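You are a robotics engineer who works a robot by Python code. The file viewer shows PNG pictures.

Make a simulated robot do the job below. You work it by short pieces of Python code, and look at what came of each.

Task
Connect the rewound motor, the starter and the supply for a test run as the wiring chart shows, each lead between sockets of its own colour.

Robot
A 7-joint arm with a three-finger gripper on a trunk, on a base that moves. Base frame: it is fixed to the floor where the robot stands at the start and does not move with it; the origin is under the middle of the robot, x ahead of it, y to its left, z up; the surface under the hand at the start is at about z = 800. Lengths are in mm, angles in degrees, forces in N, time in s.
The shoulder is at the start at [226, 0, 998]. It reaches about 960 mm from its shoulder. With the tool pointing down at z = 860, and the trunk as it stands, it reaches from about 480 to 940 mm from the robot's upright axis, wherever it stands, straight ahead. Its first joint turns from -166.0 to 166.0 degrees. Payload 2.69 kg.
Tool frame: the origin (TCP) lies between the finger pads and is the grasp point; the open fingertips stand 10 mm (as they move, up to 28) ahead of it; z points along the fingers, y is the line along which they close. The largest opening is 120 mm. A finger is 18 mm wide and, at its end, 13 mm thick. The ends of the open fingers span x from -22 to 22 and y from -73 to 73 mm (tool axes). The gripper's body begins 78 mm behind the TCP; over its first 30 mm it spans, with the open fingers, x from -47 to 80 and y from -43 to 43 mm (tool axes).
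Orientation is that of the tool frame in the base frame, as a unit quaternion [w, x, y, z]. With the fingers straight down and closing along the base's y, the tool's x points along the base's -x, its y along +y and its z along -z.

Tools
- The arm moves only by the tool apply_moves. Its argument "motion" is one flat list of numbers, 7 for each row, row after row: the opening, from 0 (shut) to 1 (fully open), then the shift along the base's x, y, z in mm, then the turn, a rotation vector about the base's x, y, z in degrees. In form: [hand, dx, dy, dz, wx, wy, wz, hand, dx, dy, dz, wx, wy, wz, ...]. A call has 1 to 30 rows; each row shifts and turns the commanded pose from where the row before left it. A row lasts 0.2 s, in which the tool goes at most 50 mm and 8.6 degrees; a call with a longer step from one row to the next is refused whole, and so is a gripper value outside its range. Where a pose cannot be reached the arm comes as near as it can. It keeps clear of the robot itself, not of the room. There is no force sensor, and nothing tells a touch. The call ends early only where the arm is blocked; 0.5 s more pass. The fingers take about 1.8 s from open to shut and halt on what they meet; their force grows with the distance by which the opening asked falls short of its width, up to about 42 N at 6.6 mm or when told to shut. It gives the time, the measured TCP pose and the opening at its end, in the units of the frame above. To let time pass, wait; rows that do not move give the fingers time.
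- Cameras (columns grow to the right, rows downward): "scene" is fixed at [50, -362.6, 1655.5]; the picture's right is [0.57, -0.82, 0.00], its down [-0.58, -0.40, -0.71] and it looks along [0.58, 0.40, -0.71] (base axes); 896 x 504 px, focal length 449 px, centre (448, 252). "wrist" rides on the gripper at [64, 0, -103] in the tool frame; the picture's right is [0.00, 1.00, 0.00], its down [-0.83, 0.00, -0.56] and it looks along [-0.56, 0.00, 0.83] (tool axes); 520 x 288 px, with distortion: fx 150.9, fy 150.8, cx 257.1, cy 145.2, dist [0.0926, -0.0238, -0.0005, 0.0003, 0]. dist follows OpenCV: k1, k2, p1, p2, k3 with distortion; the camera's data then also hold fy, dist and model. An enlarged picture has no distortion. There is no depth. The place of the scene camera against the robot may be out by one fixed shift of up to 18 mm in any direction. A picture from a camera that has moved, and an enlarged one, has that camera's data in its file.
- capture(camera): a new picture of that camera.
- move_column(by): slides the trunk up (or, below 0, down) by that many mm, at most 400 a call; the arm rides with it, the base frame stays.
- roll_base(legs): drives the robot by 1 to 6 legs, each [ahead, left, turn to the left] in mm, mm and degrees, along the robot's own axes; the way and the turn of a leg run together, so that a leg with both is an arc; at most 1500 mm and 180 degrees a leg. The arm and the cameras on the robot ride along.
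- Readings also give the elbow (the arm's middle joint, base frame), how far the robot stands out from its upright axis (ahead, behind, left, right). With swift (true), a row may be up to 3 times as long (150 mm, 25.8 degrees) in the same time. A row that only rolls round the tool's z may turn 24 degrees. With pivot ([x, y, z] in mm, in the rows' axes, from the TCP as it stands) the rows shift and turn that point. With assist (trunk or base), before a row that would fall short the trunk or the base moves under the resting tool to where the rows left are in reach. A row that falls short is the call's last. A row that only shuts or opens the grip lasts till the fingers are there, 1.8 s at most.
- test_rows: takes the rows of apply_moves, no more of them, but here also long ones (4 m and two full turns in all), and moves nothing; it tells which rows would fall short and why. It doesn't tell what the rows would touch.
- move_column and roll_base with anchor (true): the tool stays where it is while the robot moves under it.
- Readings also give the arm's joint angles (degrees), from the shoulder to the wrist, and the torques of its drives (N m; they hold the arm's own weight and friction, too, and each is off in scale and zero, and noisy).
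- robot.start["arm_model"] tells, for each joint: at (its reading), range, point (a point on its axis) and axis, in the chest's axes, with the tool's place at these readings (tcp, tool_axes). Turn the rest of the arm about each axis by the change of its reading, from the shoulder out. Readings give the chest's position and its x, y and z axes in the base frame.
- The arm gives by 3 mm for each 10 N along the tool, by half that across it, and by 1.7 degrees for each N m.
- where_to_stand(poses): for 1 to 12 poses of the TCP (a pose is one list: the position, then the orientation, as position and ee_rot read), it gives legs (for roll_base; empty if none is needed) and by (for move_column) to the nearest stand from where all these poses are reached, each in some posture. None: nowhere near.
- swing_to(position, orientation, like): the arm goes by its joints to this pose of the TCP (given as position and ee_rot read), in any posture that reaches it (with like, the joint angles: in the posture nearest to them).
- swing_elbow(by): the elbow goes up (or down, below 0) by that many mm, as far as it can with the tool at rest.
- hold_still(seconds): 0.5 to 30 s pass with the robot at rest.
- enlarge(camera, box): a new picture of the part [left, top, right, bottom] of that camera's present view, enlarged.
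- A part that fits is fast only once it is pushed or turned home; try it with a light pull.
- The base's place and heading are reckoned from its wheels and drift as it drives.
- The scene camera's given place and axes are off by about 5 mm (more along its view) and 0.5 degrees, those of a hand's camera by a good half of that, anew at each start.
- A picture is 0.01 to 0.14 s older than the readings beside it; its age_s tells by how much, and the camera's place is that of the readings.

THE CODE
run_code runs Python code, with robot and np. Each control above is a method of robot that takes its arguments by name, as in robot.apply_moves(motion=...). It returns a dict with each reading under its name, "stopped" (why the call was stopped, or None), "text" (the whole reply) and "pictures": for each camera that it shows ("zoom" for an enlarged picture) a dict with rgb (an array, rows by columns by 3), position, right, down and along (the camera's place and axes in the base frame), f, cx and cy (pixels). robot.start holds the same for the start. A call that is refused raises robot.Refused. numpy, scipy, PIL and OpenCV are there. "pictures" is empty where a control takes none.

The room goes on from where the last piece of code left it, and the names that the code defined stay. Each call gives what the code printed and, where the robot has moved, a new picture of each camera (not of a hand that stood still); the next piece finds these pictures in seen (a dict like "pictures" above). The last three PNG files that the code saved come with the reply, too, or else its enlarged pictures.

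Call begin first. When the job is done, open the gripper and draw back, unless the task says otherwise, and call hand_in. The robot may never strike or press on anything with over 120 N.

Request:
begin()

```text
The code runs in /workdir/runs/start0.
time_s: 0.0
position: [526.8, 56.0, 1054.5]
ee_rot: [0.0, 0.0, 1.0, 0.0]
finger_gap: 120.0
joint angles: [-74.7, 107.0, 48.9, 119.5, 52.0, 113.7, 120.5]
joint torques: [0.22, 11.5, -5.17, -2.87, -0.03, -0.04, 0.09]
elbow: [339.1, 319.1, 1124.5]
trunk travel left (down, up): [-575.0, 38.0]
robot x, y, heading: [-3.2, -0.6, -0.2]
stands out: [577.0, 306.0, 386.0, 306.0]
chest position: [124.9, -0.0, 997.7]
chest axes: [[1.0, 0.0, 0.0], [0.0, 1.0, 0.0], [0.0, 0.0, 1.0]]
at 0 s; pictures: scene, wrist
```

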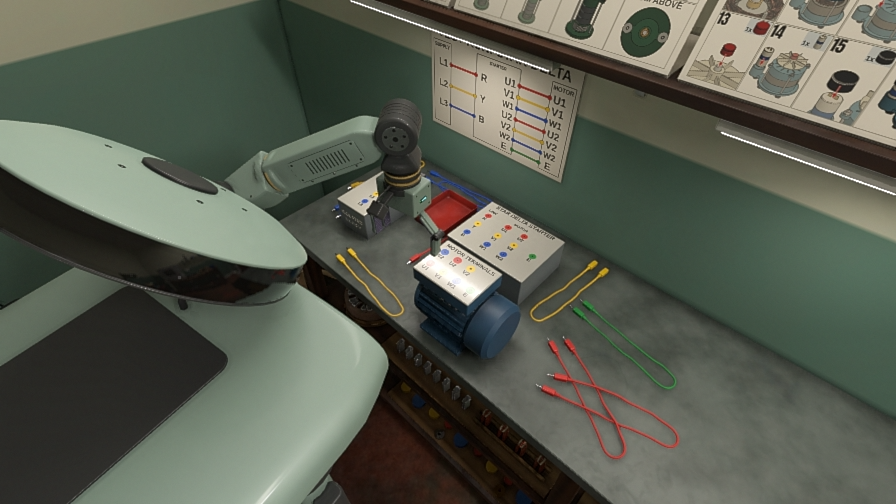

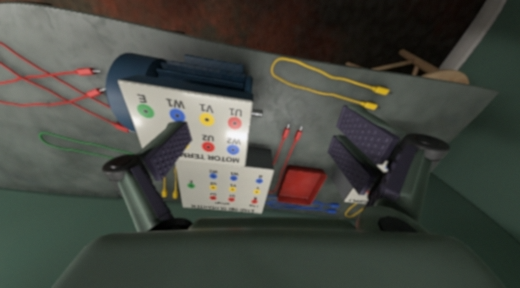

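```python
print(robot.start.keys())
print(robot.start['arm_model'])
print(robot.start['text'])
r=robot.enlarge(camera='scene',box=[420,25,600,190]); print(r['text'])
from PIL import Image
Image.fromarray(r['pictures']['zoom']['rgb']).save('a.png')
r=robot.enlarge(camera='scene',box=[400,190,580,320])
Image.fromarray(r['pictures']['zoom']['rgb']).save('b.png')
r=robot.enlarge(camera='scene',box=[310,140,500,270])
Image.fromarray(r['pictures']['zoom']['rgb']).save('c.png')
print({k:v for k,v in r['pictures']['zoom'].items() if k!='rgb'})
print({k:v for k,v in robot.start['pictures']['wrist'].items() if k!='rgb'})
```

```text
dict_keys(['stopped', 'text', 'time_s', 'position', 'ee_rot', 'finger_gap', 'joint angles', 'joint torques', 'elbow', 'trunk travel left (down, up)', 'robot x, y, heading', 'stands out', 'chest position', 'chest axes', 'pictures', 'arm_model'])
{'at': [-74.68, 106.99, 48.94, 119.5, 52.0, 113.74, 120.52], 'range': [[-164.0, 164.0], [-66.0, 124.0], [-147.0, 147.0], [2.0, 147.0], [-164.0, 164.0], [-115.0, 115.0], [-172.0, 172.0]], 'point': [[100.0, 0.0, 100.0], [100.0, 0.0, 0.0], [127.3, 99.6, 31.6], [214.8, 318.5, 127.3], [287.8, 249.3, 193.6], [401.5, 56.2, 292.3], [401.6, 56.2, 222.3]], 'axis': [[0.0, 0.0, -1.0], [0.9645, -0.2642, 0.0], [0.2526, 0.9224, 0.2922], [0.6917, 0.039, -0.7211], [0.4644, -0.7886, 0.4029], [0.8616, 0.5075, 0.0001], [0.0003, -0.0003, -1.0]], 'slides': [False, False, False, False, False, False, False], 'tcp': [401.6, 56.2, 56.9], 'tool_axes': [[-1.0, 0.0004, -0.0003], [0.0004, 1.0, -0.0003], [0.0003, -0.0003, -1.0]]}
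time_s: 0.0
position: [526.8, 56.0, 1054.5]
ee_rot: [0.0, 0.0, 1.0, 0.0]
finger_gap: 120.0
joint angles: [-74.7, 107.0, 48.9, 119.5, 52.0, 113.7, 120.5]
joint torques: [0.22, 11.5, -5.17, -2.87, -0.03, -0.04, 0.09]
elbow: [339.1, 319.1, 1124.5]
trunk travel left (down, up): [-575.0, 38.0]
robot x, y, heading: [-3.2, -0.6, -0.2]
stands out: [577.0, 306.0, 386.0, 306.0]
chest position: [124.9, -0.0, 997.7]
chest axes: [[1.0, 0.0, 0.0], [0.0, 1.0, 0.0], [0.0, 0.0, 1.0]]
3.05 times; it has an f, cx and cy of its own
{'position': array([  50. , -362.6, 1655.5]), 'right': array([ 0.5651, -0.825 ,  0.    ]), 'down': array([-0.5848, -0.4006, -0.7053]), 'along': array([ 0.5819,  0.3986, -0.7089]), 'f': 1740.6, 'cx': 614.7, 'cy': 434.2, 'age_s': 0.089}
{'position': array([ 463.2,   56.5, 1157. ]), 'right': array([-5.7e-03,  1.0e+00,  1.0e-04]), 'down': array([0.8315, 0.0046, 0.5556]), 'along': array([ 0.5556,  0.0031, -0.8315]), 'f': 150.9, 'cx': 257.1, 'cy': 145.2, 'fy': 150.8, 'dist': array([ 0.0926, -0.0238, -0.0005,  0.0003,  0.    ]), 'model': 'radial', 'age_s': 0.08}
at 0 s; pictures: a.png, b.png, c.png
```

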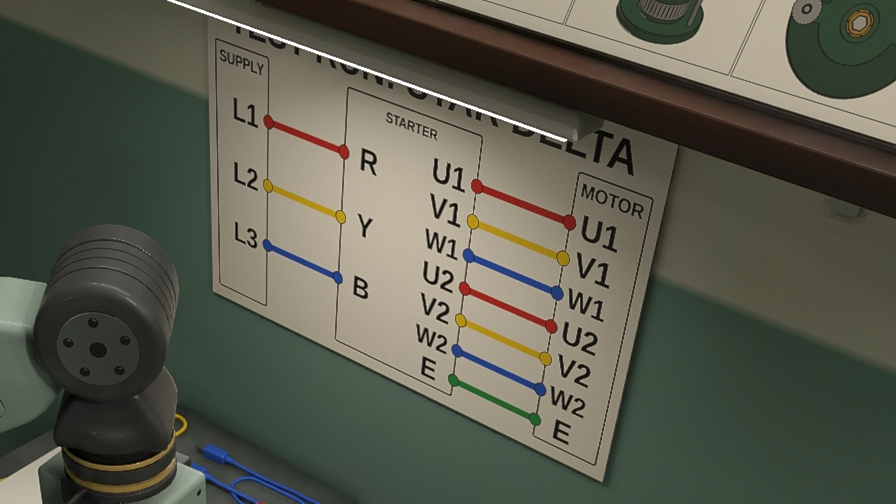

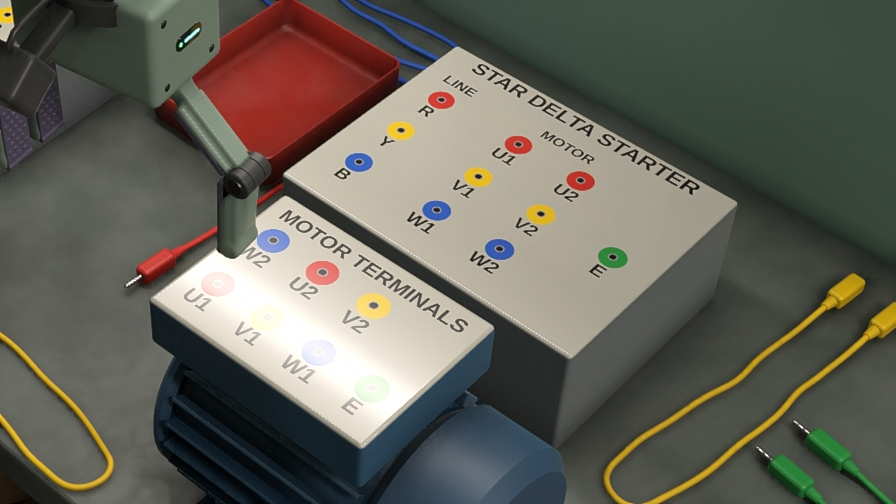

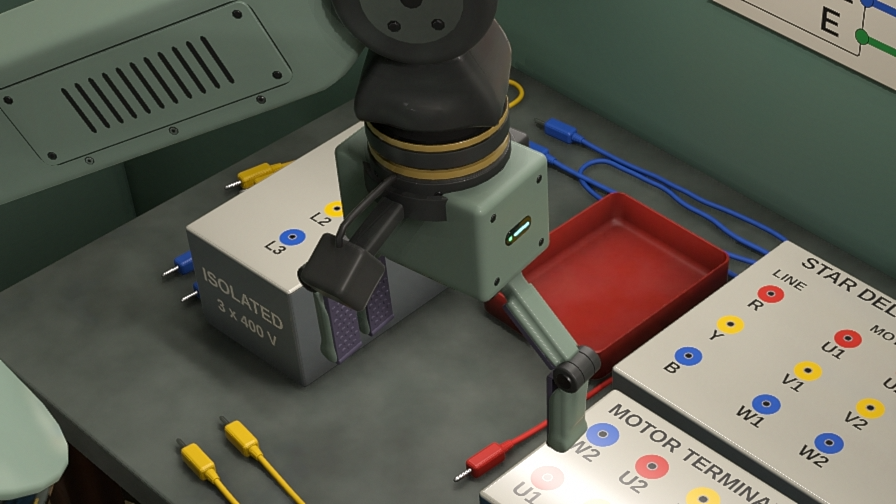

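```python
import time, cv2
from scipy.spatial.transform import Rotation as Rot
np.set_printoptions(precision=2,suppress=True,linewidth=160)
def save(p,name,scale=1):
    im=Image.fromarray(p['rgb'] if isinstance(p,dict) else p)
    if scale!=1: im=im.resize((int(im.width*scale),int(im.height*scale)),Image.BICUBIC)
    im.save(name)
def zoom(cam,box,name=None):
    p=robot.enlarge(camera=cam,box=[float(b) for b in box])['pictures']['zoom']
    if name: save(p,name)
    return p
def ray(p,u,v):
    if 'dist' in p and p['dist'] is not None:
        K=np.array([[p['f'],0,p['cx']],[0,p['fy'],p['cy']],[0,0,1]])
        x,y=cv2.undistortPointsIter(np.array([[[u,v]]],float),K,np.array(p['dist'],float),None,None,(3,50,1e-9))[0,0]
    else:
        x=(u-p['cx'])/p['f']; y=(v-p['cy'])/p.get('fy',p['f'])
    d=np.array(p['along'])+x*np.array(p['right'])+y*np.array(p['down'])
    return np.array(p['position'],float),d/np.linalg.norm(d)
def onz(p,u,v,z):
    o,d=ray(p,u,v); return o+d*(z-o[2])/d[2]
def proj(p,X):
    X=np.asarray(X,float)-np.array(p['position'])
    x=X@np.array(p['right']);y=X@np.array(p['down']);z=X@np.array(p['along'])
    x=x/z;y=y/z
    if 'dist' in p and p['dist'] is not None:
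        k1,k2,p1,p2,k3=p['dist'];r2=x*x+y*y;s=1+k1*r2+k2*r2*r2+k3*r2**3
        x,y=x*s+2*p1*x*y+p2*(r2+2*x*x), y*s+p1*(r2+2*y*y)+2*p2*x*y
    return np.stack([p['cx']+p['f']*x,p['cy']+p.get('fy',p['f'])*y],-1)
def tri(obs):
    A=np.zeros((3,3));b=np.zeros(3);R=[]
    for p,u,v in obs:
        o,d=ray(p,u,v);M=np.eye(3)-np.outer(d,d);A+=M;b+=M@o;R.append((o,M))
    X=np.linalg.solve(A,b)
    return X,[float(np.linalg.norm(M@(X-o))) for o,M in R]
z1=zoom('scene',[510,250,700,400],'a.png')
z2=zoom('scene',[520,340,720,480],'b.png')
z3=zoom('scene',[310,220,460,330],'c.png')
```

```text
at 0 s; pictures: a.png, b.png, c.png
```

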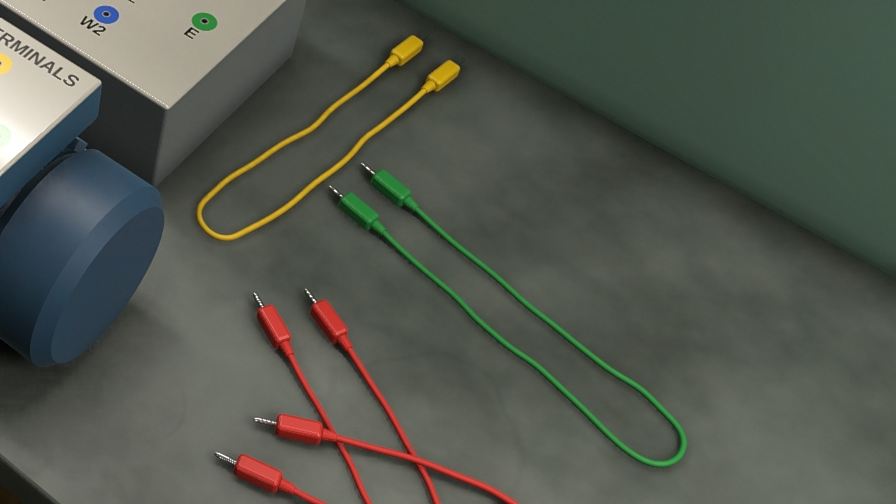

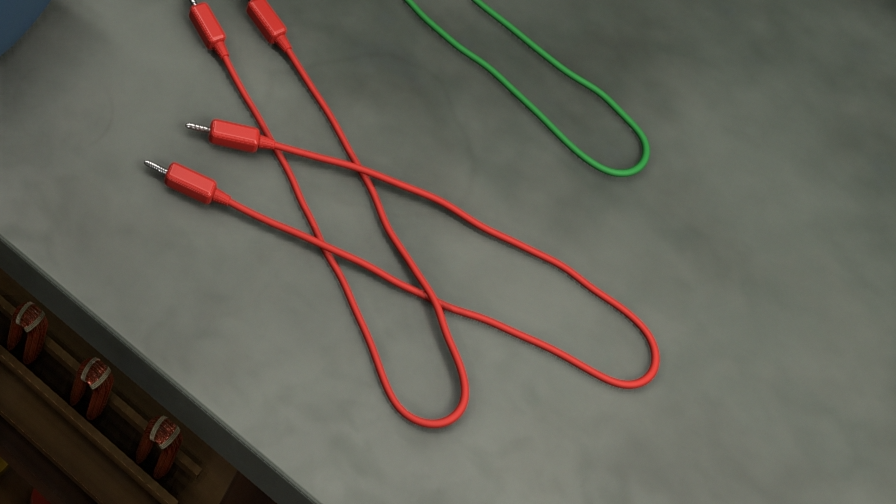

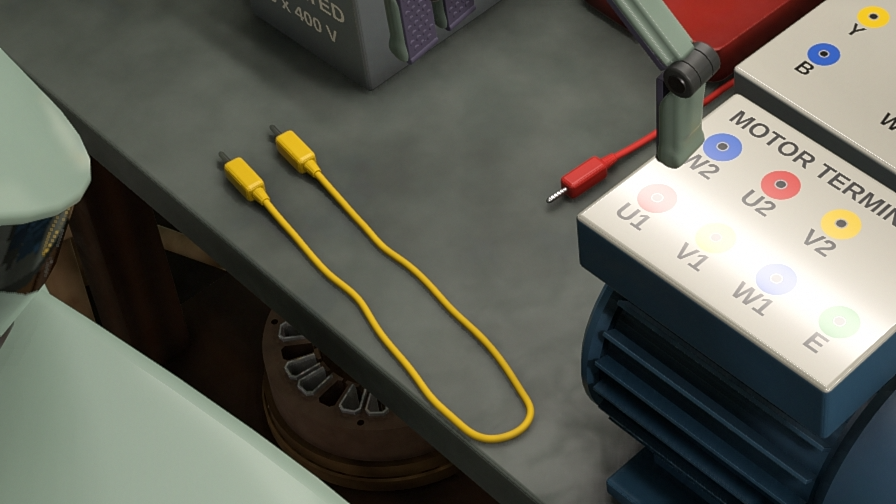

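```python
S0=robot.start['pictures']['scene']
for n,(u,v) in dict(red1=(552,346),red2=(567,342),red3=(563,378),red4=(548,391),g1=(589,307),g2=(579,314),y1=(594,265),y2=(603,272),y3=(341,259),y4=(353,253),r5=(416,258),tabfront1=(600,497),tabfront2=(310,245),back1=(640,282),back2=(896,425),corner=(420,160)).items():
    print(n,onz(S0,u,v,805))
def q2R(q): return Rot.from_quat([q[1],q[2],q[3],q[0]]).as_matrix()
def R2q(R):
    x,y,z,w=Rot.from_matrix(R).as_quat(); return [float(w),float(x),float(y),float(z)]
ST={'last':robot.start,'grip':1.0}
def upd(r):
    ST['last']=r; return r
def pose():
    r=ST['last']; return np.array(r['position'],float),q2R(r['ee_rot'])
def rows_between(p0,R0,p1,R1,g,step=40,ang=7):
    rv=Rot.from_matrix(R1@R0.T).as_rotvec(degrees=True); d=np.asarray(p1,float)-p0
    n=int(max(1,np.ceil(np.linalg.norm(d)/step),np.ceil(np.linalg.norm(rv)/ang)))
    return [[g,*(d/n),*(rv/n)] for _ in range(n)]
def brief(r):
    print('t',r['time_s'],'p',r['position'],'q',r['ee_rot'],'gap',r['finger_gap'],'J',r['joint angles'],'stop',r['stopped'])
def run_rows(rows,**kw):
    for i in range(0,len(rows),30):
        r=upd(robot.apply_moves(motion=[float(x) for row in rows[i:i+30] for x in row],**kw))
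        if r['stopped']: print('STOPPED',r['text']); break
    return r
def goto(p1,R1=None,g=None,step=40,ang=7,quiet=False,**kw):
    p0,R0=pose()
    if R1 is None: R1=R0
    if g is None: g=ST['grip']
    ST['grip']=g
    r=run_rows(rows_between(p0,R0,p1,R1,g,step,ang),**kw)
    if not quiet: brief(r)
    return r
RD=q2R([0,0,1,0])
r=goto([540,260,1090],RD)
print(r['text'])
```

```text
red1 [ 636.19 -239.83  805.  ]
red2 [ 664.61 -262.92  805.  ]
red3 [ 577.59 -292.37  805.  ]
red4 [ 533.12 -279.28  805.  ]
g1 [ 785.46 -265.87  805.  ]
g2 [ 752.54 -254.39  805.  ]
y1 [ 923.12 -224.13  805.  ]
y2 [ 912.69 -252.36  805.  ]
y3 [567.6  333.21 805.  ]
y4 [601.9  322.45 805.  ]
r5 [682.03 172.62 805.  ]
tabfront1 [ 403.11 -439.8   805.  ]
tabfront2 [558.58 439.77 805.  ]
back1 [ 932.5  -341.17  805.  ]
back2 [ 848.26 -864.68  805.  ]
corner [1054.36  439.3   805.  ]
t 1.7 p [539.6, 250.7, 1085.4] q [0.0, 0.002, 1.0, -0.001] gap 120.0 J [-94.5, 112.0, 57.0, 100.6, 59.2, 115.3, 160.3] stop None
time_s: 1.7
position: [539.6, 250.7, 1085.4]
ee_rot: [0.0, 0.002, 1.0, -0.001]
finger_gap: 120.0
joint angles: [-94.5, 112.0, 57.0, 100.6, 59.2, 115.3, 160.3]
joint torques: [0.27, 13.73, -6.63, -2.11, 0.16, -0.15, 0.1]
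elbow: [230.7, 327.4, 1152.0]
out of reach, approached as far as the arm can: row 6 (row 6: the arm would meet the robot's body; short by 15.0 mm and 0.0 degrees)
joints allow a turn about the tool's z of: [10.0, 0.0]
trunk travel left (down, up): [-575.0, 38.0]
robot x, y, heading: [-3.2, -0.6, -0.2]
stands out: [587.0, 306.0, 400.0, 306.0]
chest position: [125.9, -0.4, 999.4]
chest axes: [[1.0, 0.0, -0.0001], [0.0, 1.0, 0.0], [0.0001, 0.0, 1.0]]
at 2 s; pictures: scene, wrist
```

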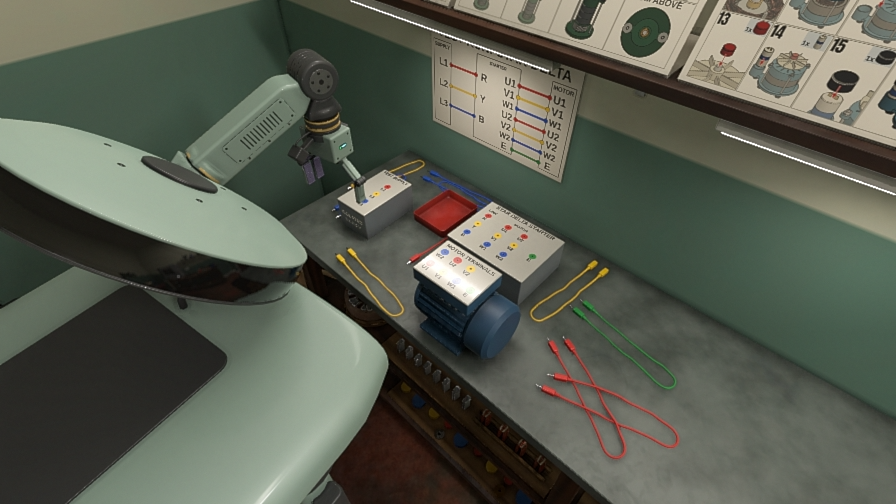

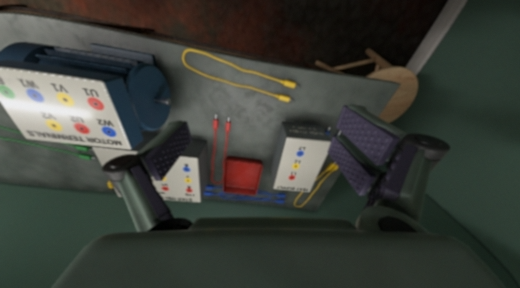

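```python
z1=zoom('scene',[320,145,500,255],'a.png')
z2=zoom('wrist',[170,95,370,225],'b.png')
z3=zoom('wrist',[0,20,260,200],'c.png')
print(z2['rgb'].shape,{k:v for k,v in z2.items() if k!='rgb'})
```

```text
(289, 520, 3) {'position': array([ 476.3,  249.8, 1188.2]), 'right': array([-0.,  1., -0.]), 'down': array([0.83, 0.01, 0.55]), 'along': array([ 0.55, -0.  , -0.83]), 'f': 341.2, 'cx': 233.3, 'cy': 112.2, 'age_s': 0.084}
at 2 s; pictures: a.png, b.png, c.png
```

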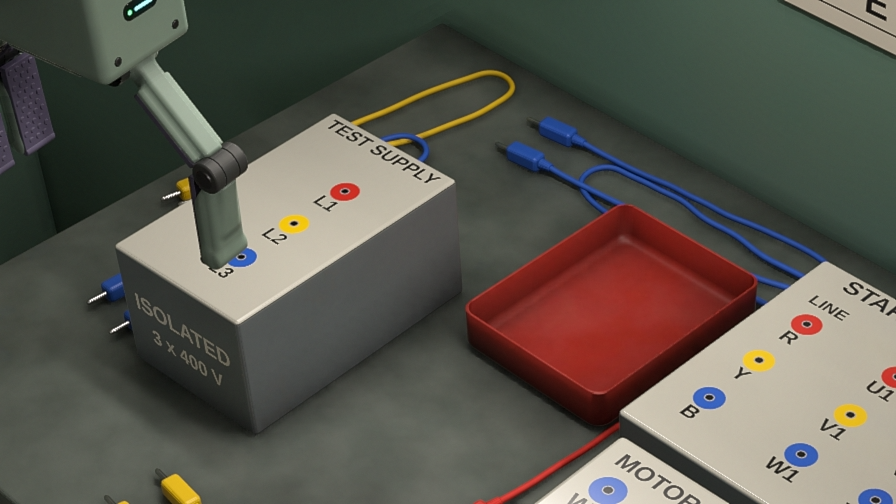

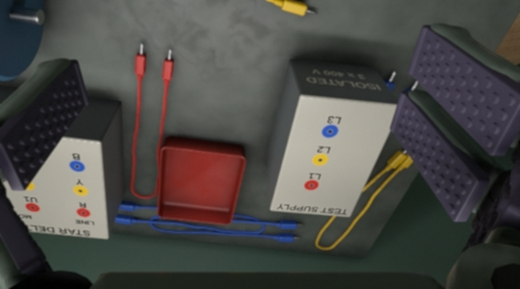

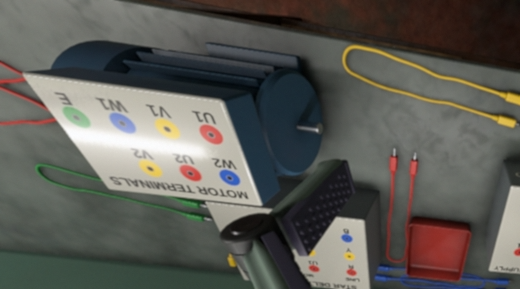

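```python
V={}
V['w0']=robot.start['pictures']['wrist']; V['w1']=seen['wrist']
r=goto([720,380,1080],RD)
print(r['text'])
V['w2']=r['pictures']['wrist']
V['z2a']=zoom('wrist',[150,20,370,144],'a.png')
V['z2b']=zoom('wrist',[150,100,370,224],'b.png')
V['z2c']=zoom('scene',[320,145,500,255],'c.png')
```

```text
t 2.0 p [539.6, 250.4, 1085.7] q [-0.001, 0.0, 1.0, 0.0] gap 120.0 J [-94.5, 112.0, 57.0, 100.7, 59.2, 115.2, 160.2] stop None
time_s: 2.0
position: [539.6, 250.4, 1085.7]
ee_rot: [-0.001, 0.0, 1.0, 0.0]
finger_gap: 120.0
joint angles: [-94.5, 112.0, 57.0, 100.7, 59.2, 115.2, 160.2]
joint torques: [0.57, 13.82, -6.49, -1.87, 0.11, -0.12, 0.1]
elbow: [230.7, 327.4, 1152.0]
out of reach, approached as far as the arm can: row 1 (row 1: the arm would meet the robot's body; short by 37.0 mm and 0.0 degrees)
joints allow a turn about the tool's z of: [10.0, 0.0]
trunk travel left (down, up): [-575.0, 38.0]
robot x, y, heading: [-3.2, -0.6, -0.2]
stands out: [587.0, 306.0, 399.0, 306.0]
chest position: [125.8, -0.4, 999.4]
chest axes: [[1.0, 0.0, 0.0], [0.0, 1.0, 0.0], [0.0, 0.0, 1.0]]
Traceback (most recent call last):
  File "code5", line 5, in <module>
    V['w2']=r['pictures']['wrist']
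            ~~~~~~~~~~~~~^^^^^^^^^
KeyError: 'wrist'
at 2 s; pictures: scene, wrist
```

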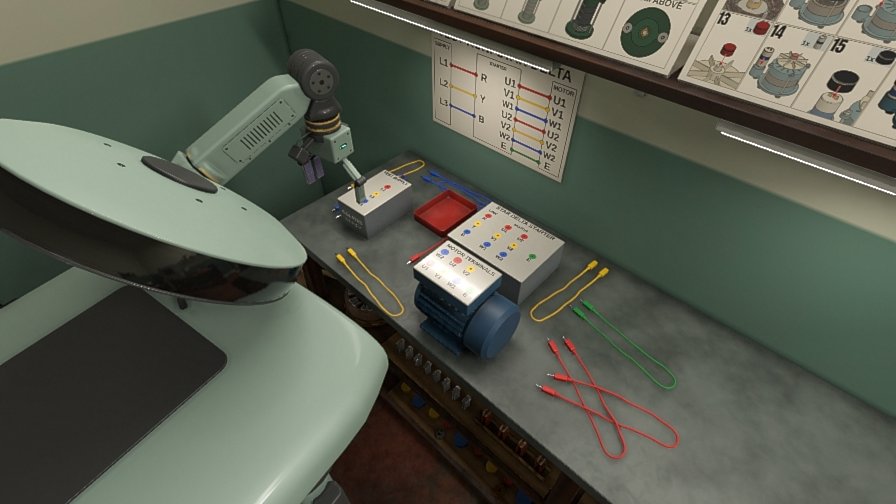

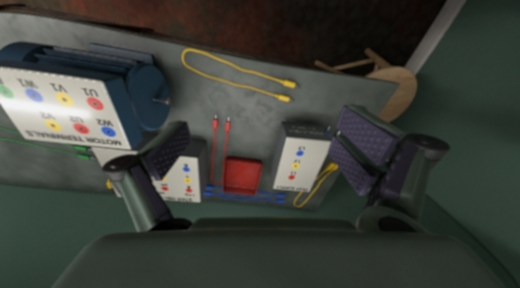

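```python
AM=robot.start['arm_model']
Q0=np.array(AM['at']);RNG=np.array(AM['range']);PT=np.array(AM['point']);AX=np.array(AM['axis']);AX/=np.linalg.norm(AX,axis=1)[:,None]
T0=np.array(AM['tcp']);RT0=np.array(AM['tool_axes']).T
def rodr(a,t):
    K=np.array([[0,-a[2],a[1]],[a[2],0,-a[0]],[-a[1],a[0],0]]);return np.eye(3)+np.sin(t)*K+(1-np.cos(t))*K@K
def fk(q,chest=None,full=False):
    R=np.eye(3);t=np.zeros(3);pts=[];axs=[]
    for i in range(7):
        pts.append(R@PT[i]+t);axs.append(R@AX[i])
        Ri=rodr(AX[i],np.radians(q[i]-Q0[i]));t=t+R@(PT[i]-Ri@PT[i]);R=R@Ri
    p=R@T0+t;Rr=R@RT0;pts=np.array(pts);axs=np.array(axs)
    if chest is None: chest=(np.array(ST['last']['chest position']),np.array(ST['last']['chest axes']).T)
    c,C=chest
    p=C@p+c;Rr=C@Rr;pts=pts@C.T+c;axs=axs@C.T
    return (p,Rr,pts,axs) if full else (p,Rr)
print(fk(ST['last']['joint angles'],full=True))
print(fk([0,0,0,0,0,0,0],full=True))
def test(p1,R1,g=1.0):
    p0,R0=pose()
    rv=Rot.from_matrix(R1@R0.T).as_rotvec(degrees=True)
    r=robot.test_rows(motion=[g,*map(float,np.array(p1)-p0),*map(float,rv)])
    return r
print(test([720,380,1080],RD)['text'])
print(test([720,250,1040],RD)['text'])
print(test([720,380,1000],RD)['text'])
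```

```text
(array([ 539.1 ,  247.87, 1086.6 ]), array([[-1.,  0.,  0.],
       [ 0.,  1., -0.],
       [-0., -0., -1.]]), array([[ 225.8 ,   -0.4 , 1099.4 ],
       [ 225.8 ,   -0.4 ,  999.4 ],
       [ 217.96,   99.41, 1039.9 ],
       [ 229.63,  327.5 , 1152.02],
       [ 330.68,  323.3 , 1217.47],
       [ 538.98,  248.19, 1322.  ],
       [ 539.06,  248.13, 1252.  ]]), array([[ 0.  ,  0.  , -1.  ],
       [ 1.  ,  0.08,  0.  ],
       [-0.07,  0.92,  0.37],
       [ 0.52,  0.36, -0.78],
       [ 0.85, -0.31,  0.43],
       [ 0.34,  0.94, -0.  ],
       [ 0.  , -0.  , -1.  ]]))
(array([225.62,  -0.41,  43.97]), array([[-1., -0., -0.],
       [-0.,  1.,  0.],
       [ 0.,  0., -1.]]), array([[ 225.8 ,   -0.4 , 1099.4 ],
       [ 225.8 ,   -0.4 ,  999.4 ],
       [ 225.84,   -0.42,  891.4 ],
       [ 261.04,   -0.45,  639.42],
       [ 225.76,   -0.43,  524.23],
       [ 225.71,   -0.39,  279.37],
       [ 225.68,   -0.47,  209.37]]), array([[ 0.,  0., -1.],
       [ 0., -1.,  0.],
       [-0.,  0., -1.],
       [ 0., -1., -0.],
       [-0.,  0., -1.],
       [ 0., -1., -0.],
       [-0.,  0., -1.]]))
would fall short: row 1 (row 1: the arm would meet the robot's body; short by 222.0 mm and 0.0 degrees; another posture of the arm reaches the last pose; with assist the robot looks for a place from which the rows are in reach)
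every row is in reach
would fall short: row 1 (row 1: joint 6, 7 at its end (1 is at the shoulder); short by 96.0 mm and 0.0 degrees; another posture of the arm reaches the last pose; with assist the robot looks for a place from which the rows are in reach)
at 2 s; pictures: scene, wrist
```

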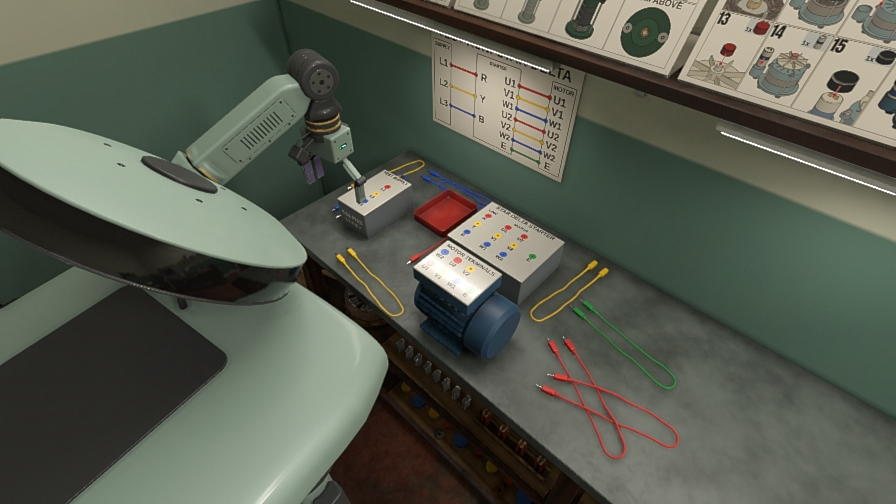

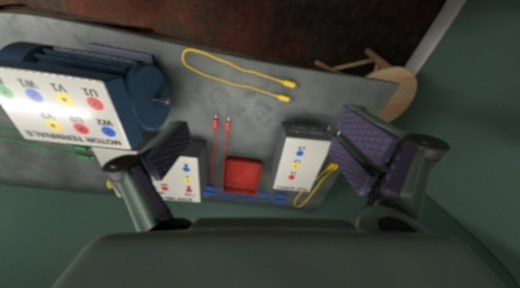

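```python
def ik(p,R,q0,chest=None,iters=80,center=0.0,wq=None):
    q=np.array(q0,float);mid=RNG.mean(1);half=(RNG[:,1]-RNG[:,0])/2
    for it in range(iters):
        pp,RR,pts,axs=fk(q,chest,True)
        e=np.r_[(p-pp)/200,Rot.from_matrix(R@RR.T).as_rotvec()]
        J=np.vstack([np.cross(axs,pp-pts).T/200,axs.T])
        free=np.ones(7)
        for k in range(3):
            Jf=J*free
            Jp=Jf.T@np.linalg.inv(Jf@Jf.T+1e-4*np.eye(6))
            dq=Jp@e
            if center and it<iters-15:
                g=-center*((q-mid)/half)**3
                dq+=(np.eye(7)-Jp@Jf)@(g*free)
            bad=((q<=RNG[:,0]+1e-6)&(dq<0))|((q>=RNG[:,1]-1e-6)&(dq>0))
            if not (bad&(free>0)).any(): break
            free[bad]=0
        m=np.abs(dq).max()
        if m>0.35: dq*=0.35/m
        q=np.clip(q+np.degrees(dq),RNG[:,0],RNG[:,1])
        if not center and np.linalg.norm(e)<1e-4: break
    pp,RR=fk(q,chest)
    return q,np.linalg.norm(p-pp),np.degrees(np.linalg.norm(Rot.from_matrix(R@RR.T).as_rotvec()))
def cap(cam): return robot.capture(camera=cam)['pictures'][cam]
r=goto([720,250,1040],RD)
V['w2']=cap('wrist')
V['z2a']=zoom('wrist',[250,30,470,154],'a.png')
V['z2b']=zoom('wrist',[150,100,370,224],'b.png')
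V['z2c']=zoom('wrist',[30,70,250,194],'c.png')
```

```text
t 3.5 p [717.8, 248.0, 1044.0] q [-0.002, 0.0, 1.0, -0.001] gap 120.0 J [-66.8, 111.5, 73.6, 73.5, 72.6, 111.1, 166.9] stop None
at 3 s; pictures: scene, wrist, a.png, b.png, c.png
```

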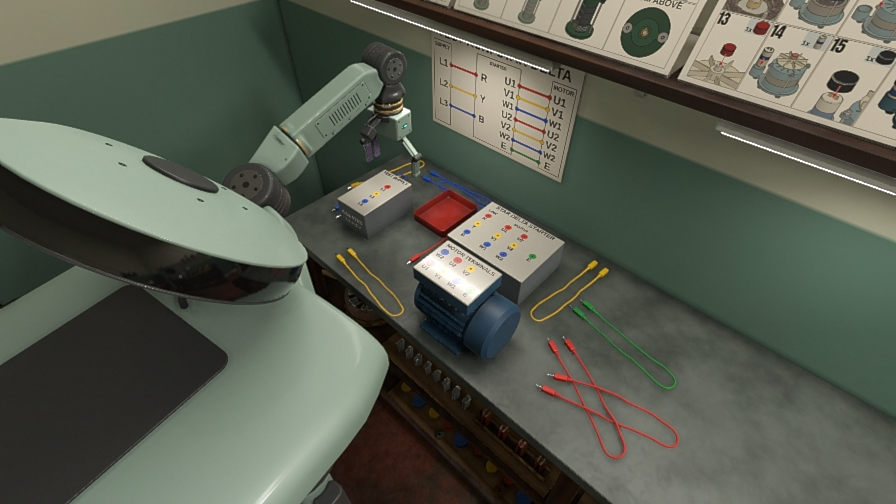

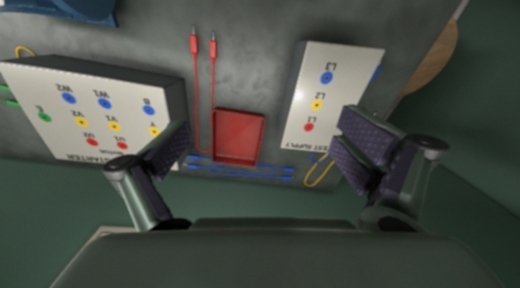

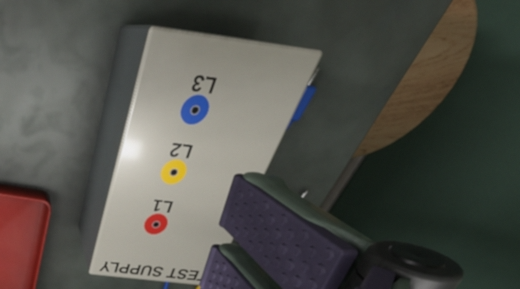

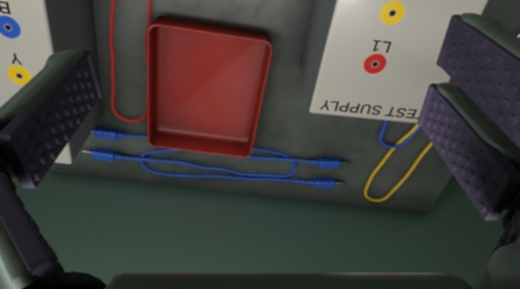

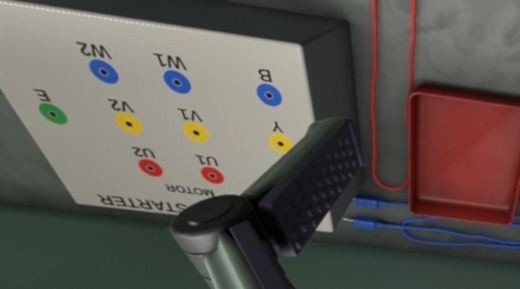

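```python
V['sM']=zoom('scene',[385,232,534,316],'a.png')
V['sS']=zoom('scene',[430,196,579,280],'b.png')
V['sP']=zoom('scene',[315,155,464,239],'c.png')
print(V['sM']['f'])
```

```text
2693.8
at 3 s; pictures: a.png, b.png, c.png
```

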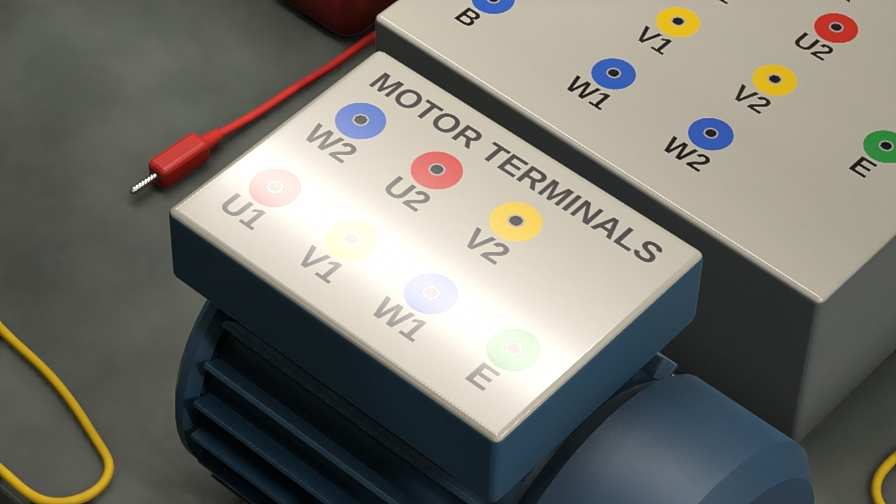

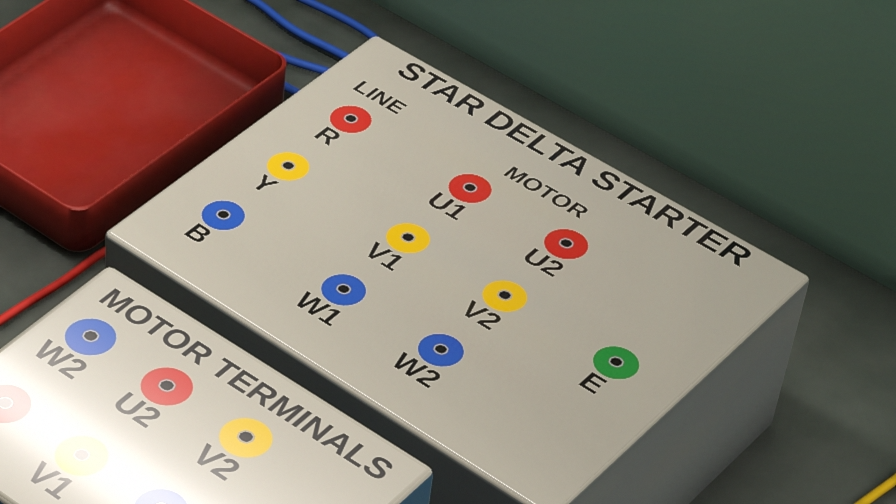

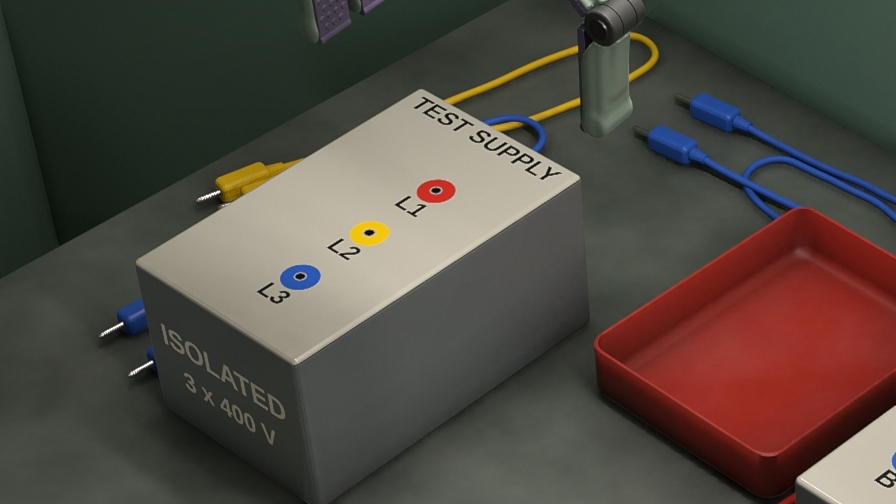

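```python
SPX={'mW2':('sM',360.5,119.5),'mU2':('sM',436.5,169.5),'mV2':('sM',515.5,220.5),'mU1':('sM',274.5,187),'mV1':('sM',351.5,239),'mW1':('sM',431,293),'mE':('sM',513,348.5),
'R':('sS',351,118),'Y':('sS',288,165.5),'B':('sS',223,214.5),'sU1':('sS',469.5,187.5),'sV1':('sS',407.5,237),'sW1':('sS',343.5,289),'sU2':('sS',566,243),'sV2':('sS',504.5,295),'sW2':('sS',440.5,349),'sE':('sS',616,361.5),
'L1':('sP',436,190.5),'L2':('sP',369,232.5),'L3':('sP',300,276)}
def so(n): k,u,v=SPX[n]; return (V[k],u,v)
for n,o in dict(L3=(V['z2a'],194.5,110),L2=(V['z2a'],173.5,172.5),L1=(V['z2a'],155.5,224.5),sE=(V['z2c'],52.5,114),sW2=(V['z2c'],104,71.5),sW1=(V['z2c'],177,82),B=(V['z2c'],269,95.5),sU1=(V['z2c'],212,175.5),mU1=(V['w0'],235,122.5),mE=(V['w0'],146,112),mW2=(V['w0'],233.5,149)).items():
    print(n,*tri([so(n),o]))
print('table',tri([(V['sP'],634,130),(V['z2b'],349,161)]),tri([(V['sP'],676,96),(V['z2b'],343,183)]),tri([(V['sM'],132,191),(V['w2'],213,32)]))
print(tri([(V['w1'],300,153),(V['z2a'],194.5,110)]))
print(tri([(V['w1'],96,104),(V['w0'],235,122.5)]))
```

```text
L3 [698.09 347.94 906.28] [0.746996459764653, 0.7469964597647414]
L2 [737.02 342.21 908.17] [0.0019018766440553035, 0.0019018766441711889]
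L1 [775.55 336.36 909.81] [0.9925384081578431, 0.9925384081580314]
sE [ 771.99 -107.91  894.68] [2.8934176312581315, 2.893417631258149]
sW2 [738.86 -47.28 894.82] [2.950013087721841, 2.9500130877217483]
sW1 [746.09   1.71 895.36] [2.8752935503044785, 2.8752935503043187]
B [755.49  65.53 896.27] [2.6545563712459552, 2.6545563712457674]
sU1 [828.12 -11.01 895.36] [3.1293246991863657, 3.1293246991863013]
mU1 [550.22  27.41 982.4 ] [4.402578144130989, 4.402578144131064]
mE [538.98 -77.75 978.94] [3.5245339390643524, 3.5245339390642805]
mW2 [595.05  22.09 979.19] [5.155936251908377, 5.15593625190869]
table (array([951.85, 362.5 , 825.08]), [4.065834459123367, 4.06583445912339]) (array([987.35, 360.57, 826.5 ]), [3.761128269459486, 3.761128269459253]) (array([643.76, 172.38, 816.18]), [0.024655417544749984, 0.024655417544641643])
(array([702.68, 356.9 , 882.81]), [0.08025200423105636, 0.08025200423099761])
(array([552.46,  27.1 , 971.2 ]), [1.4242277470167959, 1.4242277470168665])
at 3 s; pictures: none, as the robot has not moved
```

```python
SK={}
for n in SPX:
    z={'m':975,'L':895}.get(n[0],890)
    SK[n]=onz(*so(n),z)
print(SK)
r=upd(robot.hold_still(seconds=1));brief(r)
r=run_rows([[1,0,0,0,0,0,0]]);brief(r)
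r=run_rows([[1,0,-40,0,0,0,0]]*3);brief(r)
r=upd(robot.hold_still(seconds=1));brief(r)
r=run_rows([[1,0,-40,0,0,0,0]]*3);brief(r)
r=upd(robot.hold_still(seconds=1));brief(r)
print(r['text'])
print(fk(r['joint angles']))
```

```text
{'mW2': array([605.07,  25.61, 975.  ]), 'mU2': array([599.8 , -10.38, 975.  ]), 'mV2': array([594.91, -46.19, 975.  ]), 'mU1': array([560.94,  31.44, 975.  ]), 'mV1': array([556.01,  -4.61, 975.  ]), 'mW1': array([551.  , -40.53, 975.  ]), 'mE': array([546.09, -76.16, 975.  ]), 'R': array([848.58,  56.55, 890.  ]), 'Y': array([806.52,  62.8 , 890.  ]), 'B': array([764.74,  69.  , 890.  ]), 'sU1': array([838.06,  -8.11, 890.  ]), 'sV1': array([796.48,  -1.8 , 890.  ]), 'sW1': array([754.73,   4.19, 890.  ]), 'sU2': array([830.49, -57.91, 890.  ]), 'sV2': array([788.75, -51.68, 890.  ]), 'sW2': array([747.06, -45.42, 890.  ]), 'sE': array([ 780.35, -106.35,  890.  ]), 'L1': array([790.87, 349.74, 895.  ]), 'L2': array([749.13, 354.63, 895.  ]), 'L3': array([707.54, 359.37, 895.  ])}
t 4.5 p [717.7, 247.6, 1043.5] q [-0.001, 0.0, 1.0, 0.0] gap 120.0 J [-67.0, 111.5, 73.4, 74.0, 72.6, 110.8, 166.7] stop None
t 4.7 p [717.7, 247.6, 1043.6] q [-0.001, 0.0, 1.0, 0.0] gap 120.0 J [-67.0, 111.5, 73.4, 74.0, 72.6, 110.8, 166.7] stop None
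t 5.8 p [715.7, 128.0, 1041.9] q [0.0, 0.0, 1.0, 0.002] gap 120.0 J [-61.9, 113.7, 72.4, 85.1, 66.9, 108.1, 149.3] stop None
t 6.8 p [715.8, 127.8, 1042.0] q [0.0, 0.0, 1.0, 0.0] gap 120.0 J [-61.9, 113.6, 72.3, 85.0, 66.7, 108.1, 149.4] stop None
t 7.8 p [719.4, 7.4, 1042.7] q [0.0, -0.001, 1.0, 0.001] gap 120.0 J [-50.8, 116.7, 74.2, 87.9, 63.0, 105.3, 135.6] stop None
t 8.8 p [719.9, 7.5, 1042.9] q [0.0, 0.0, 1.0, 0.0] gap 120.0 J [-50.9, 116.6, 74.1, 87.8, 63.0, 105.2, 135.7] stop None
time_s: 8.8
position: [719.9, 7.5, 1042.9]
ee_rot: [0.0, 0.0, 1.0, 0.0]
finger_gap: 120.0
joint angles: [-50.9, 116.6, 74.1, 87.8, 63.0, 105.2, 135.7]
joint torques: [0.51, 15.46, -6.86, -1.88, -0.02, -0.05, 0.12]
elbow: [451.6, 224.0, 1166.0]
trunk travel left (down, up): [-575.0, 38.0]
robot x, y, heading: [-3.2, -0.6, -0.2]
stands out: [771.0, 306.0, 306.0, 306.0]
chest position: [125.3, -1.1, 998.5]
chest axes: [[1.0, 0.0, 0.0], [0.0, 1.0, 0.0], [0.0, 0.0, 1.0]]
(array([ 719.28,    6.61, 1042.75]), array([[-1.,  0., -0.],
       [ 0.,  1., -0.],
       [ 0., -0., -1.]]))
at 9 s; pictures: scene, wrist
```

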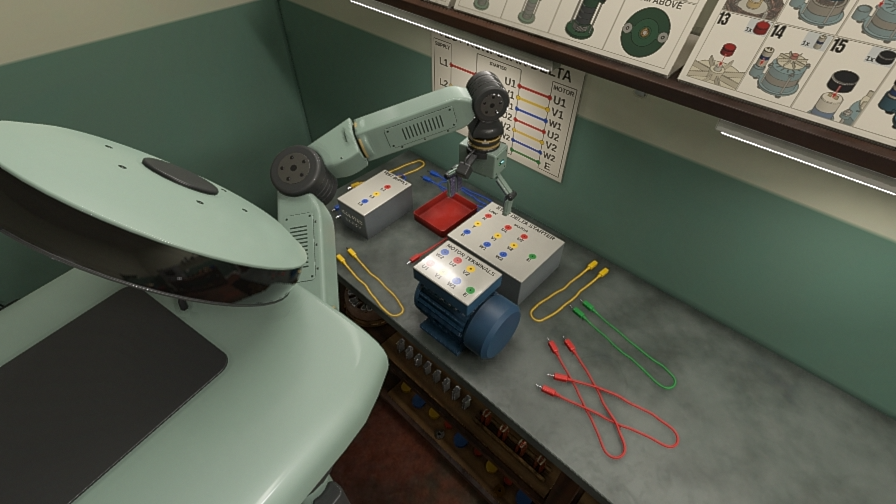

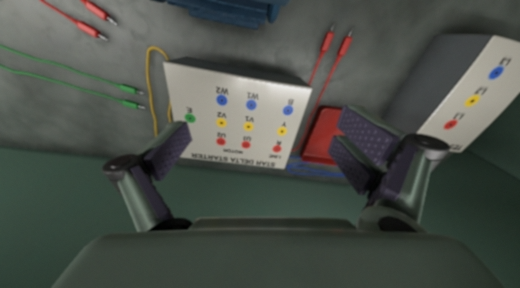

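```python
COL={'mW2':'b','mU2':'r','mV2':'y','mU1':'r','mV1':'y','mW1':'b','mE':'g','R':'r','Y':'y','B':'b','sU1':'r','sV1':'y','sW1':'b','sU2':'r','sV2':'y','sW2':'b','sE':'g','L1':'r','L2':'y','L3':'b'}
def rect(p,c,half,res=0.2,halfy=None):
    # top-down picture: up = +x, left = +y
    hy=half if halfy is None else halfy
    xs=c[0]+half-np.arange(int(2*half/res)+1)*res; ys=c[1]+hy-np.arange(int(2*hy/res)+1)*res
    X,Y=np.meshgrid(xs,ys,indexing='ij');P=np.stack([X,Y,np.full_like(X,c[2])],-1)
    uv=proj(p,P).astype(np.float32)
    dep=(P-np.array(p['position']))@np.array(p['along']); uv[dep<5]=-100
    return cv2.remap(np.ascontiguousarray(p['rgb']),uv[...,0],uv[...,1],cv2.INTER_LINEAR),P
def cmask(img,c,smin=90):
    h=cv2.cvtColor(img,cv2.COLOR_RGB2HSV);H,S,Vv=[h[...,i].astype(int) for i in range(3)]
    m={'r':(H<9)|(H>170),'y':(H>17)&(H<34),'g':(H>52)&(H<78),'b':(H>102)&(H<122)}[c]
    return m&(S>smin)&(Vv>45)
from scipy import ndimage as ndi
def find_sock(p,c,col,half=25):
    img,P=rect(p,c,half,0.15)
    m=ndi.binary_fill_holes(ndi.binary_opening(cmask(img,col,95),iterations=2))
    lab,n=ndi.label(m);best=None
    for i in range(1,n+1):
        mm=lab==i;a=mm.sum()*0.15**2
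        if not 170<a<420: continue
        cen=P[mm].mean(0);d=np.linalg.norm(P[mm][:,:2]-cen[:2],axis=1);rad=np.sqrt(a/np.pi)
        if d.max()>rad+0.8: continue
        if best is None or np.linalg.norm(cen-c)<np.linalg.norm(best[0]-c): best=(cen,rad)
    return best
def zoom_at(cam,X,p=None,mag=6,name=None):
    if p is None: p=cap(cam)
    u,v=proj(p,X);H,W=p['rgb'].shape[:2];w,h=W/mag/2,H/mag/2
    u=np.clip(u,w,W-w);v=np.clip(v,h,H-h)
    return zoom(cam,[u-w,v-h,u+w,v+h],name)
OBS=[]
def collect(names=None,mag=4):
    r=upd(robot.hold_still(seconds=0.5));p=cap('wrist');tp,tR=pose();got=[]
    for n in (names or SK):
        if (SK[n]-p['position'])@p['along']<40: continue
        u,v=proj(p,SK[n])
        if not(30<u<490 and 12<v<210): continue
        z=zoom_at('wrist',SK[n],p,mag)
        b=find_sock(z,SK[n],COL[n])
        if b is None: continue
        uv=proj(z,b[0]);OBS.append(dict(n=n,cam='wrist',pic={k:v for k,v in z.items() if k!='rgb'},uv=uv,tp=tp,tR=tR,rad=b[1]));got.append((n,np.round(b[0]-SK[n],1)[:2].tolist(),round(b[1],2)))
    print(got)
t=time.time();collect();print(time.time()-t)
p,R=pose();w=cap('wrist');print(R.T@(w['position']-p),R.T@w['right'],R.T@w['down'],R.T@w['along'])
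for n in SK:
    k=SPX[n][0];b=find_sock(V[k],SK[n],COL[n]);print(n,None if b is None else (b[0]-SK[n],round(b[1],2)))
```

```text
[('R', [-12.8, -5.6], np.float64(8.91)), ('Y', [-11.8, -5.6], np.float64(9.09)), ('B', [-11.1, -5.5], np.float64(8.64)), ('sU1', [-11.8, -4.7], np.float64(8.96)), ('sV1', [-11.3, -4.8], np.float64(9.14)), ('sW1', [-10.7, -4.6], np.float64(8.7)), ('sU2', [-11.6, -4.0], np.float64(8.99)), ('sV2', [-11.0, -4.0], np.float64(9.15)), ('sW2', [-10.4, -4.2], np.float64(8.81)), ('sE', [-10.7, -3.4], np.float64(8.62)), ('L1', [-10.8, -12.5], np.float64(8.83)), ('L2', [-9.6, -12.4], np.float64(8.99))]
6.7100605964660645
[  63.2    1.6 -101.8] [ 0.01  1.   -0.  ] [-0.83  0.   -0.56] [-0.56  0.    0.83]
mW2 None
mU2 (array([-0.06, -0.06,  0.  ]), np.float64(8.97))
mV2 (array([-0.18, -0.13,  0.  ]), np.float64(9.09))
mU1 None
mV1 None
mW1 None
mE None
R (array([-0.56,  0.  ,  0.  ]), np.float64(9.14))
Y (array([-0.21,  0.03,  0.  ]), np.float64(9.31))
B (array([-0.18,  0.  ,  0.  ]), np.float64(8.86))
sU1 (array([-0.14, -0.13,  0.  ]), np.float64(9.21))
sV1 (array([-0.26, -0.19,  0.  ]), np.float64(9.35))
sW1 (array([-0.22,  0.02,  0.  ]), np.float64(8.91))
sU2 (array([-0.33, -0.04,  0.  ]), np.float64(9.2))
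sV2 (array([-0.31, -0.08,  0.  ]), np.float64(9.35))
sW2 (array([-0.29, -0.13,  0.  ]), np.float64(8.91))
sE (array([-0.41, -0.08,  0.  ]), np.float64(8.87))
L1 (array([-0.21,  0.05,  0.  ]), np.float64(9.19))
L2 (array([-0.23, -0.18,  0.  ]), np.float64(9.39))
L3 (array([-0.42, -0.29,  0.  ]), np.float64(8.9))
at 9 s; pictures: scene, wrist, 046_zoom.png, 047_zoom.png, 048_zoom.png
```

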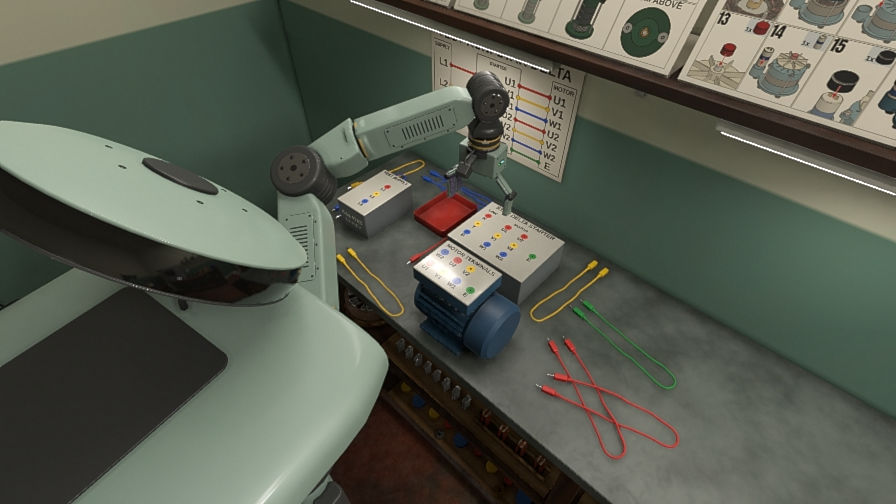

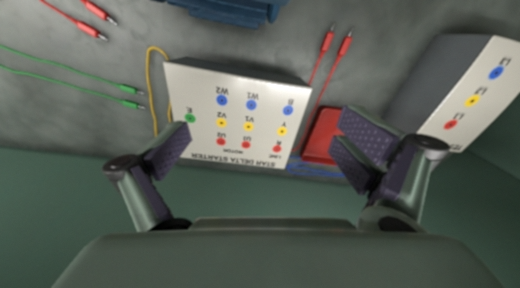

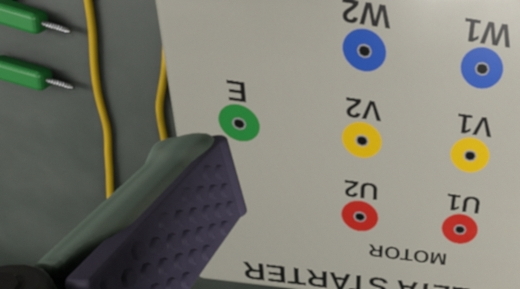

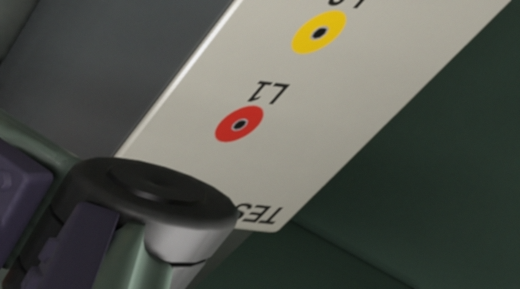

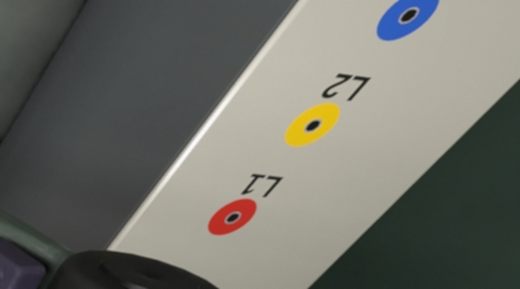

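```python
def Rz(a): return Rot.from_euler('z',a,degrees=True).as_matrix()
def Rx(a): return Rot.from_euler('x',a,degrees=True).as_matrix()
def Ry(a): return Rot.from_euler('y',a,degrees=True).as_matrix()
def ok(p,R):
    t=test(p,R,ST['grip'])['text']
    if not t.startswith('every row'): print('NOT OK',np.round(p),t); return False
    return True
for p,R in [([600,-20,1050],RD),([640,-10,1050],Rz(60)@RD),([700,-60,1050],Rz(100)@RD),([660,0,1050],Rz(180)@RD),([720,20,1060],Ry(-20)@Rz(180)@RD)]:
    if ok(p,R):
        goto(p,R);collect()
save(cap('wrist'),'a.png')
```

```text
t 10.4 p [598.5, -20.8, 1053.7] q [0.003, 0.0, 1.0, 0.001] gap 120.0 J [-62.6, 118.3, 61.8, 109.8, 53.3, 103.2, 121.1] stop None
[('mW2', [-10.3, -3.7], np.float64(8.39)), ('mU2', [-9.8, -3.5], np.float64(8.73)), ('mV2', [-9.4, -3.2], np.float64(8.87)), ('mU1', [-9.3, -3.8], np.float64(9.07)), ('mV1', [-9.1, -3.2], np.float64(9.18)), ('mW1', [-9.0, -2.8], np.float64(8.95)), ('mE', [-9.0, -2.9], np.float64(8.83)), ('R', [-14.2, -5.7], np.float64(8.89)), ('Y', [-13.2, -5.6], np.float64(9.14)), ('B', [-12.4, -5.5], np.float64(8.61)), ('sU1', [-13.2, -4.8], np.float64(8.97)), ('sV1', [-12.6, -4.8], np.float64(9.18)), ('sW1', [-12.0, -4.6], np.float64(8.67)), ('sU2', [-12.9, -4.0], np.float64(8.98)), ('sV2', [-12.1, -4.1], np.float64(9.21)), ('sW2', [-11.6, -4.1], np.float64(8.7)), ('sE', [-11.8, -3.4], np.float64(8.5)), ('L3', [-12.0, -13.1], np.float64(8.58))]
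t 13.2 p [641.0, -11.7, 1045.3] q [-0.001, -0.5, 0.866, -0.002] gap 120.0 J [-59.0, 117.2, 66.2, 103.2, 57.0, 104.1, 65.7] stop None
[('mW2', [-10.4, -10.6], np.float64(8.87)), ('mU2', [-9.9, -9.8], np.float64(9.02)), ('mV2', [-9.8, -9.2], np.float64(9.11)), ('mU1', [-9.3, -10.5], np.float64(9.02)), ('mV1', [-9.2, -9.7], np.float64(9.12)), ('R', [-14.1, -11.9], np.float64(8.92)), ('Y', [-13.2, -11.9], np.float64(9.1)), ('B', [-12.5, -12.0], np.float64(8.64)), ('sW1', [-12.0, -10.9], np.float64(8.73)), ('sU2', [-12.7, -10.2], np.float64(9.01)), ('sV2', [-12.1, -10.2], np.float64(9.16)), ('sW2', [-11.6, -10.3], np.float64(8.79)), ('sE', [-11.8, -9.6], np.float64(8.72))]
t 15.3 p [700.6, -59.0, 1051.5] q [-0.002, 0.768, -0.64, -0.001] gap 120.0 J [-45.4, 119.6, 74.1, 90.1, 59.6, 103.9, 27.0] stop None
[('mW2', [-8.3, -12.7], np.float64(8.81)), ('mE', [-7.4, -10.6], np.float64(8.77)), ('Y', [-11.1, -14.4], np.float64(8.98)), ('sU1', [-11.2, -13.4], np.float64(9.0)), ('sV1', [-10.8, -13.4], np.float64(8.98)), ('sU2', [-11.1, -12.6], np.float64(9.01)), ('sV2', [-10.5, -12.5], np.float64(8.95)), ('sE', [-10.4, -11.9], np.float64(8.69))]
t 18.6 p [660.4, 0.3, 1049.2] q [0.004, 1.0, 0.002, 0.0] gap 120.0 J [-58.5, 117.7, 68.1, 99.6, 57.8, 103.9, -51.0] stop None
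[('mW2', [-2.2, -13.1], np.float64(8.86)), ('mU2', [-1.7, -12.5], np.float64(9.06)), ('mV2', [-1.7, -12.1], np.float64(9.2)), ('mU1', [-1.2, -13.0], np.float64(9.06)), ('mV1', [-1.0, -12.3], np.float64(9.22)), ('mW1', [-0.8, -11.8], np.float64(8.81)), ('mE', [-0.6, -11.6], np.float64(8.59)), ('sW2', [-2.9, -13.2], np.float64(8.83))]
t 20.1 p [718.1, 19.5, 1060.2] q [-0.001, 0.985, 0.0, 0.175] gap 120.0 J [-61.4, 113.4, 63.4, 103.8, 75.6, 95.1, -49.6] stop None
[('mW2', [-2.4, -13.4], np.float64(8.88)), ('mU2', [-2.1, -12.9], np.float64(9.08)), ('mV2', [-2.1, -12.5], np.float64(9.22)), ('R', [-4.3, -15.0], np.float64(9.02)), ('Y', [-3.6, -14.9], np.float64(8.9)), ('sU1', [-3.5, -14.6], np.float64(9.08)), ('sV1', [-3.4, -14.7], np.float64(9.04)), ('sU2', [-3.6, -14.3], np.float64(9.11)), ('sV2', [-3.3, -14.1], np.float64(9.22)), ('sW2', [-3.1, -14.0], np.float64(8.81)), ('sE', [-3.2, -13.8], np.float64(8.74))]
at 21 s; pictures: scene, wrist, a.png
```

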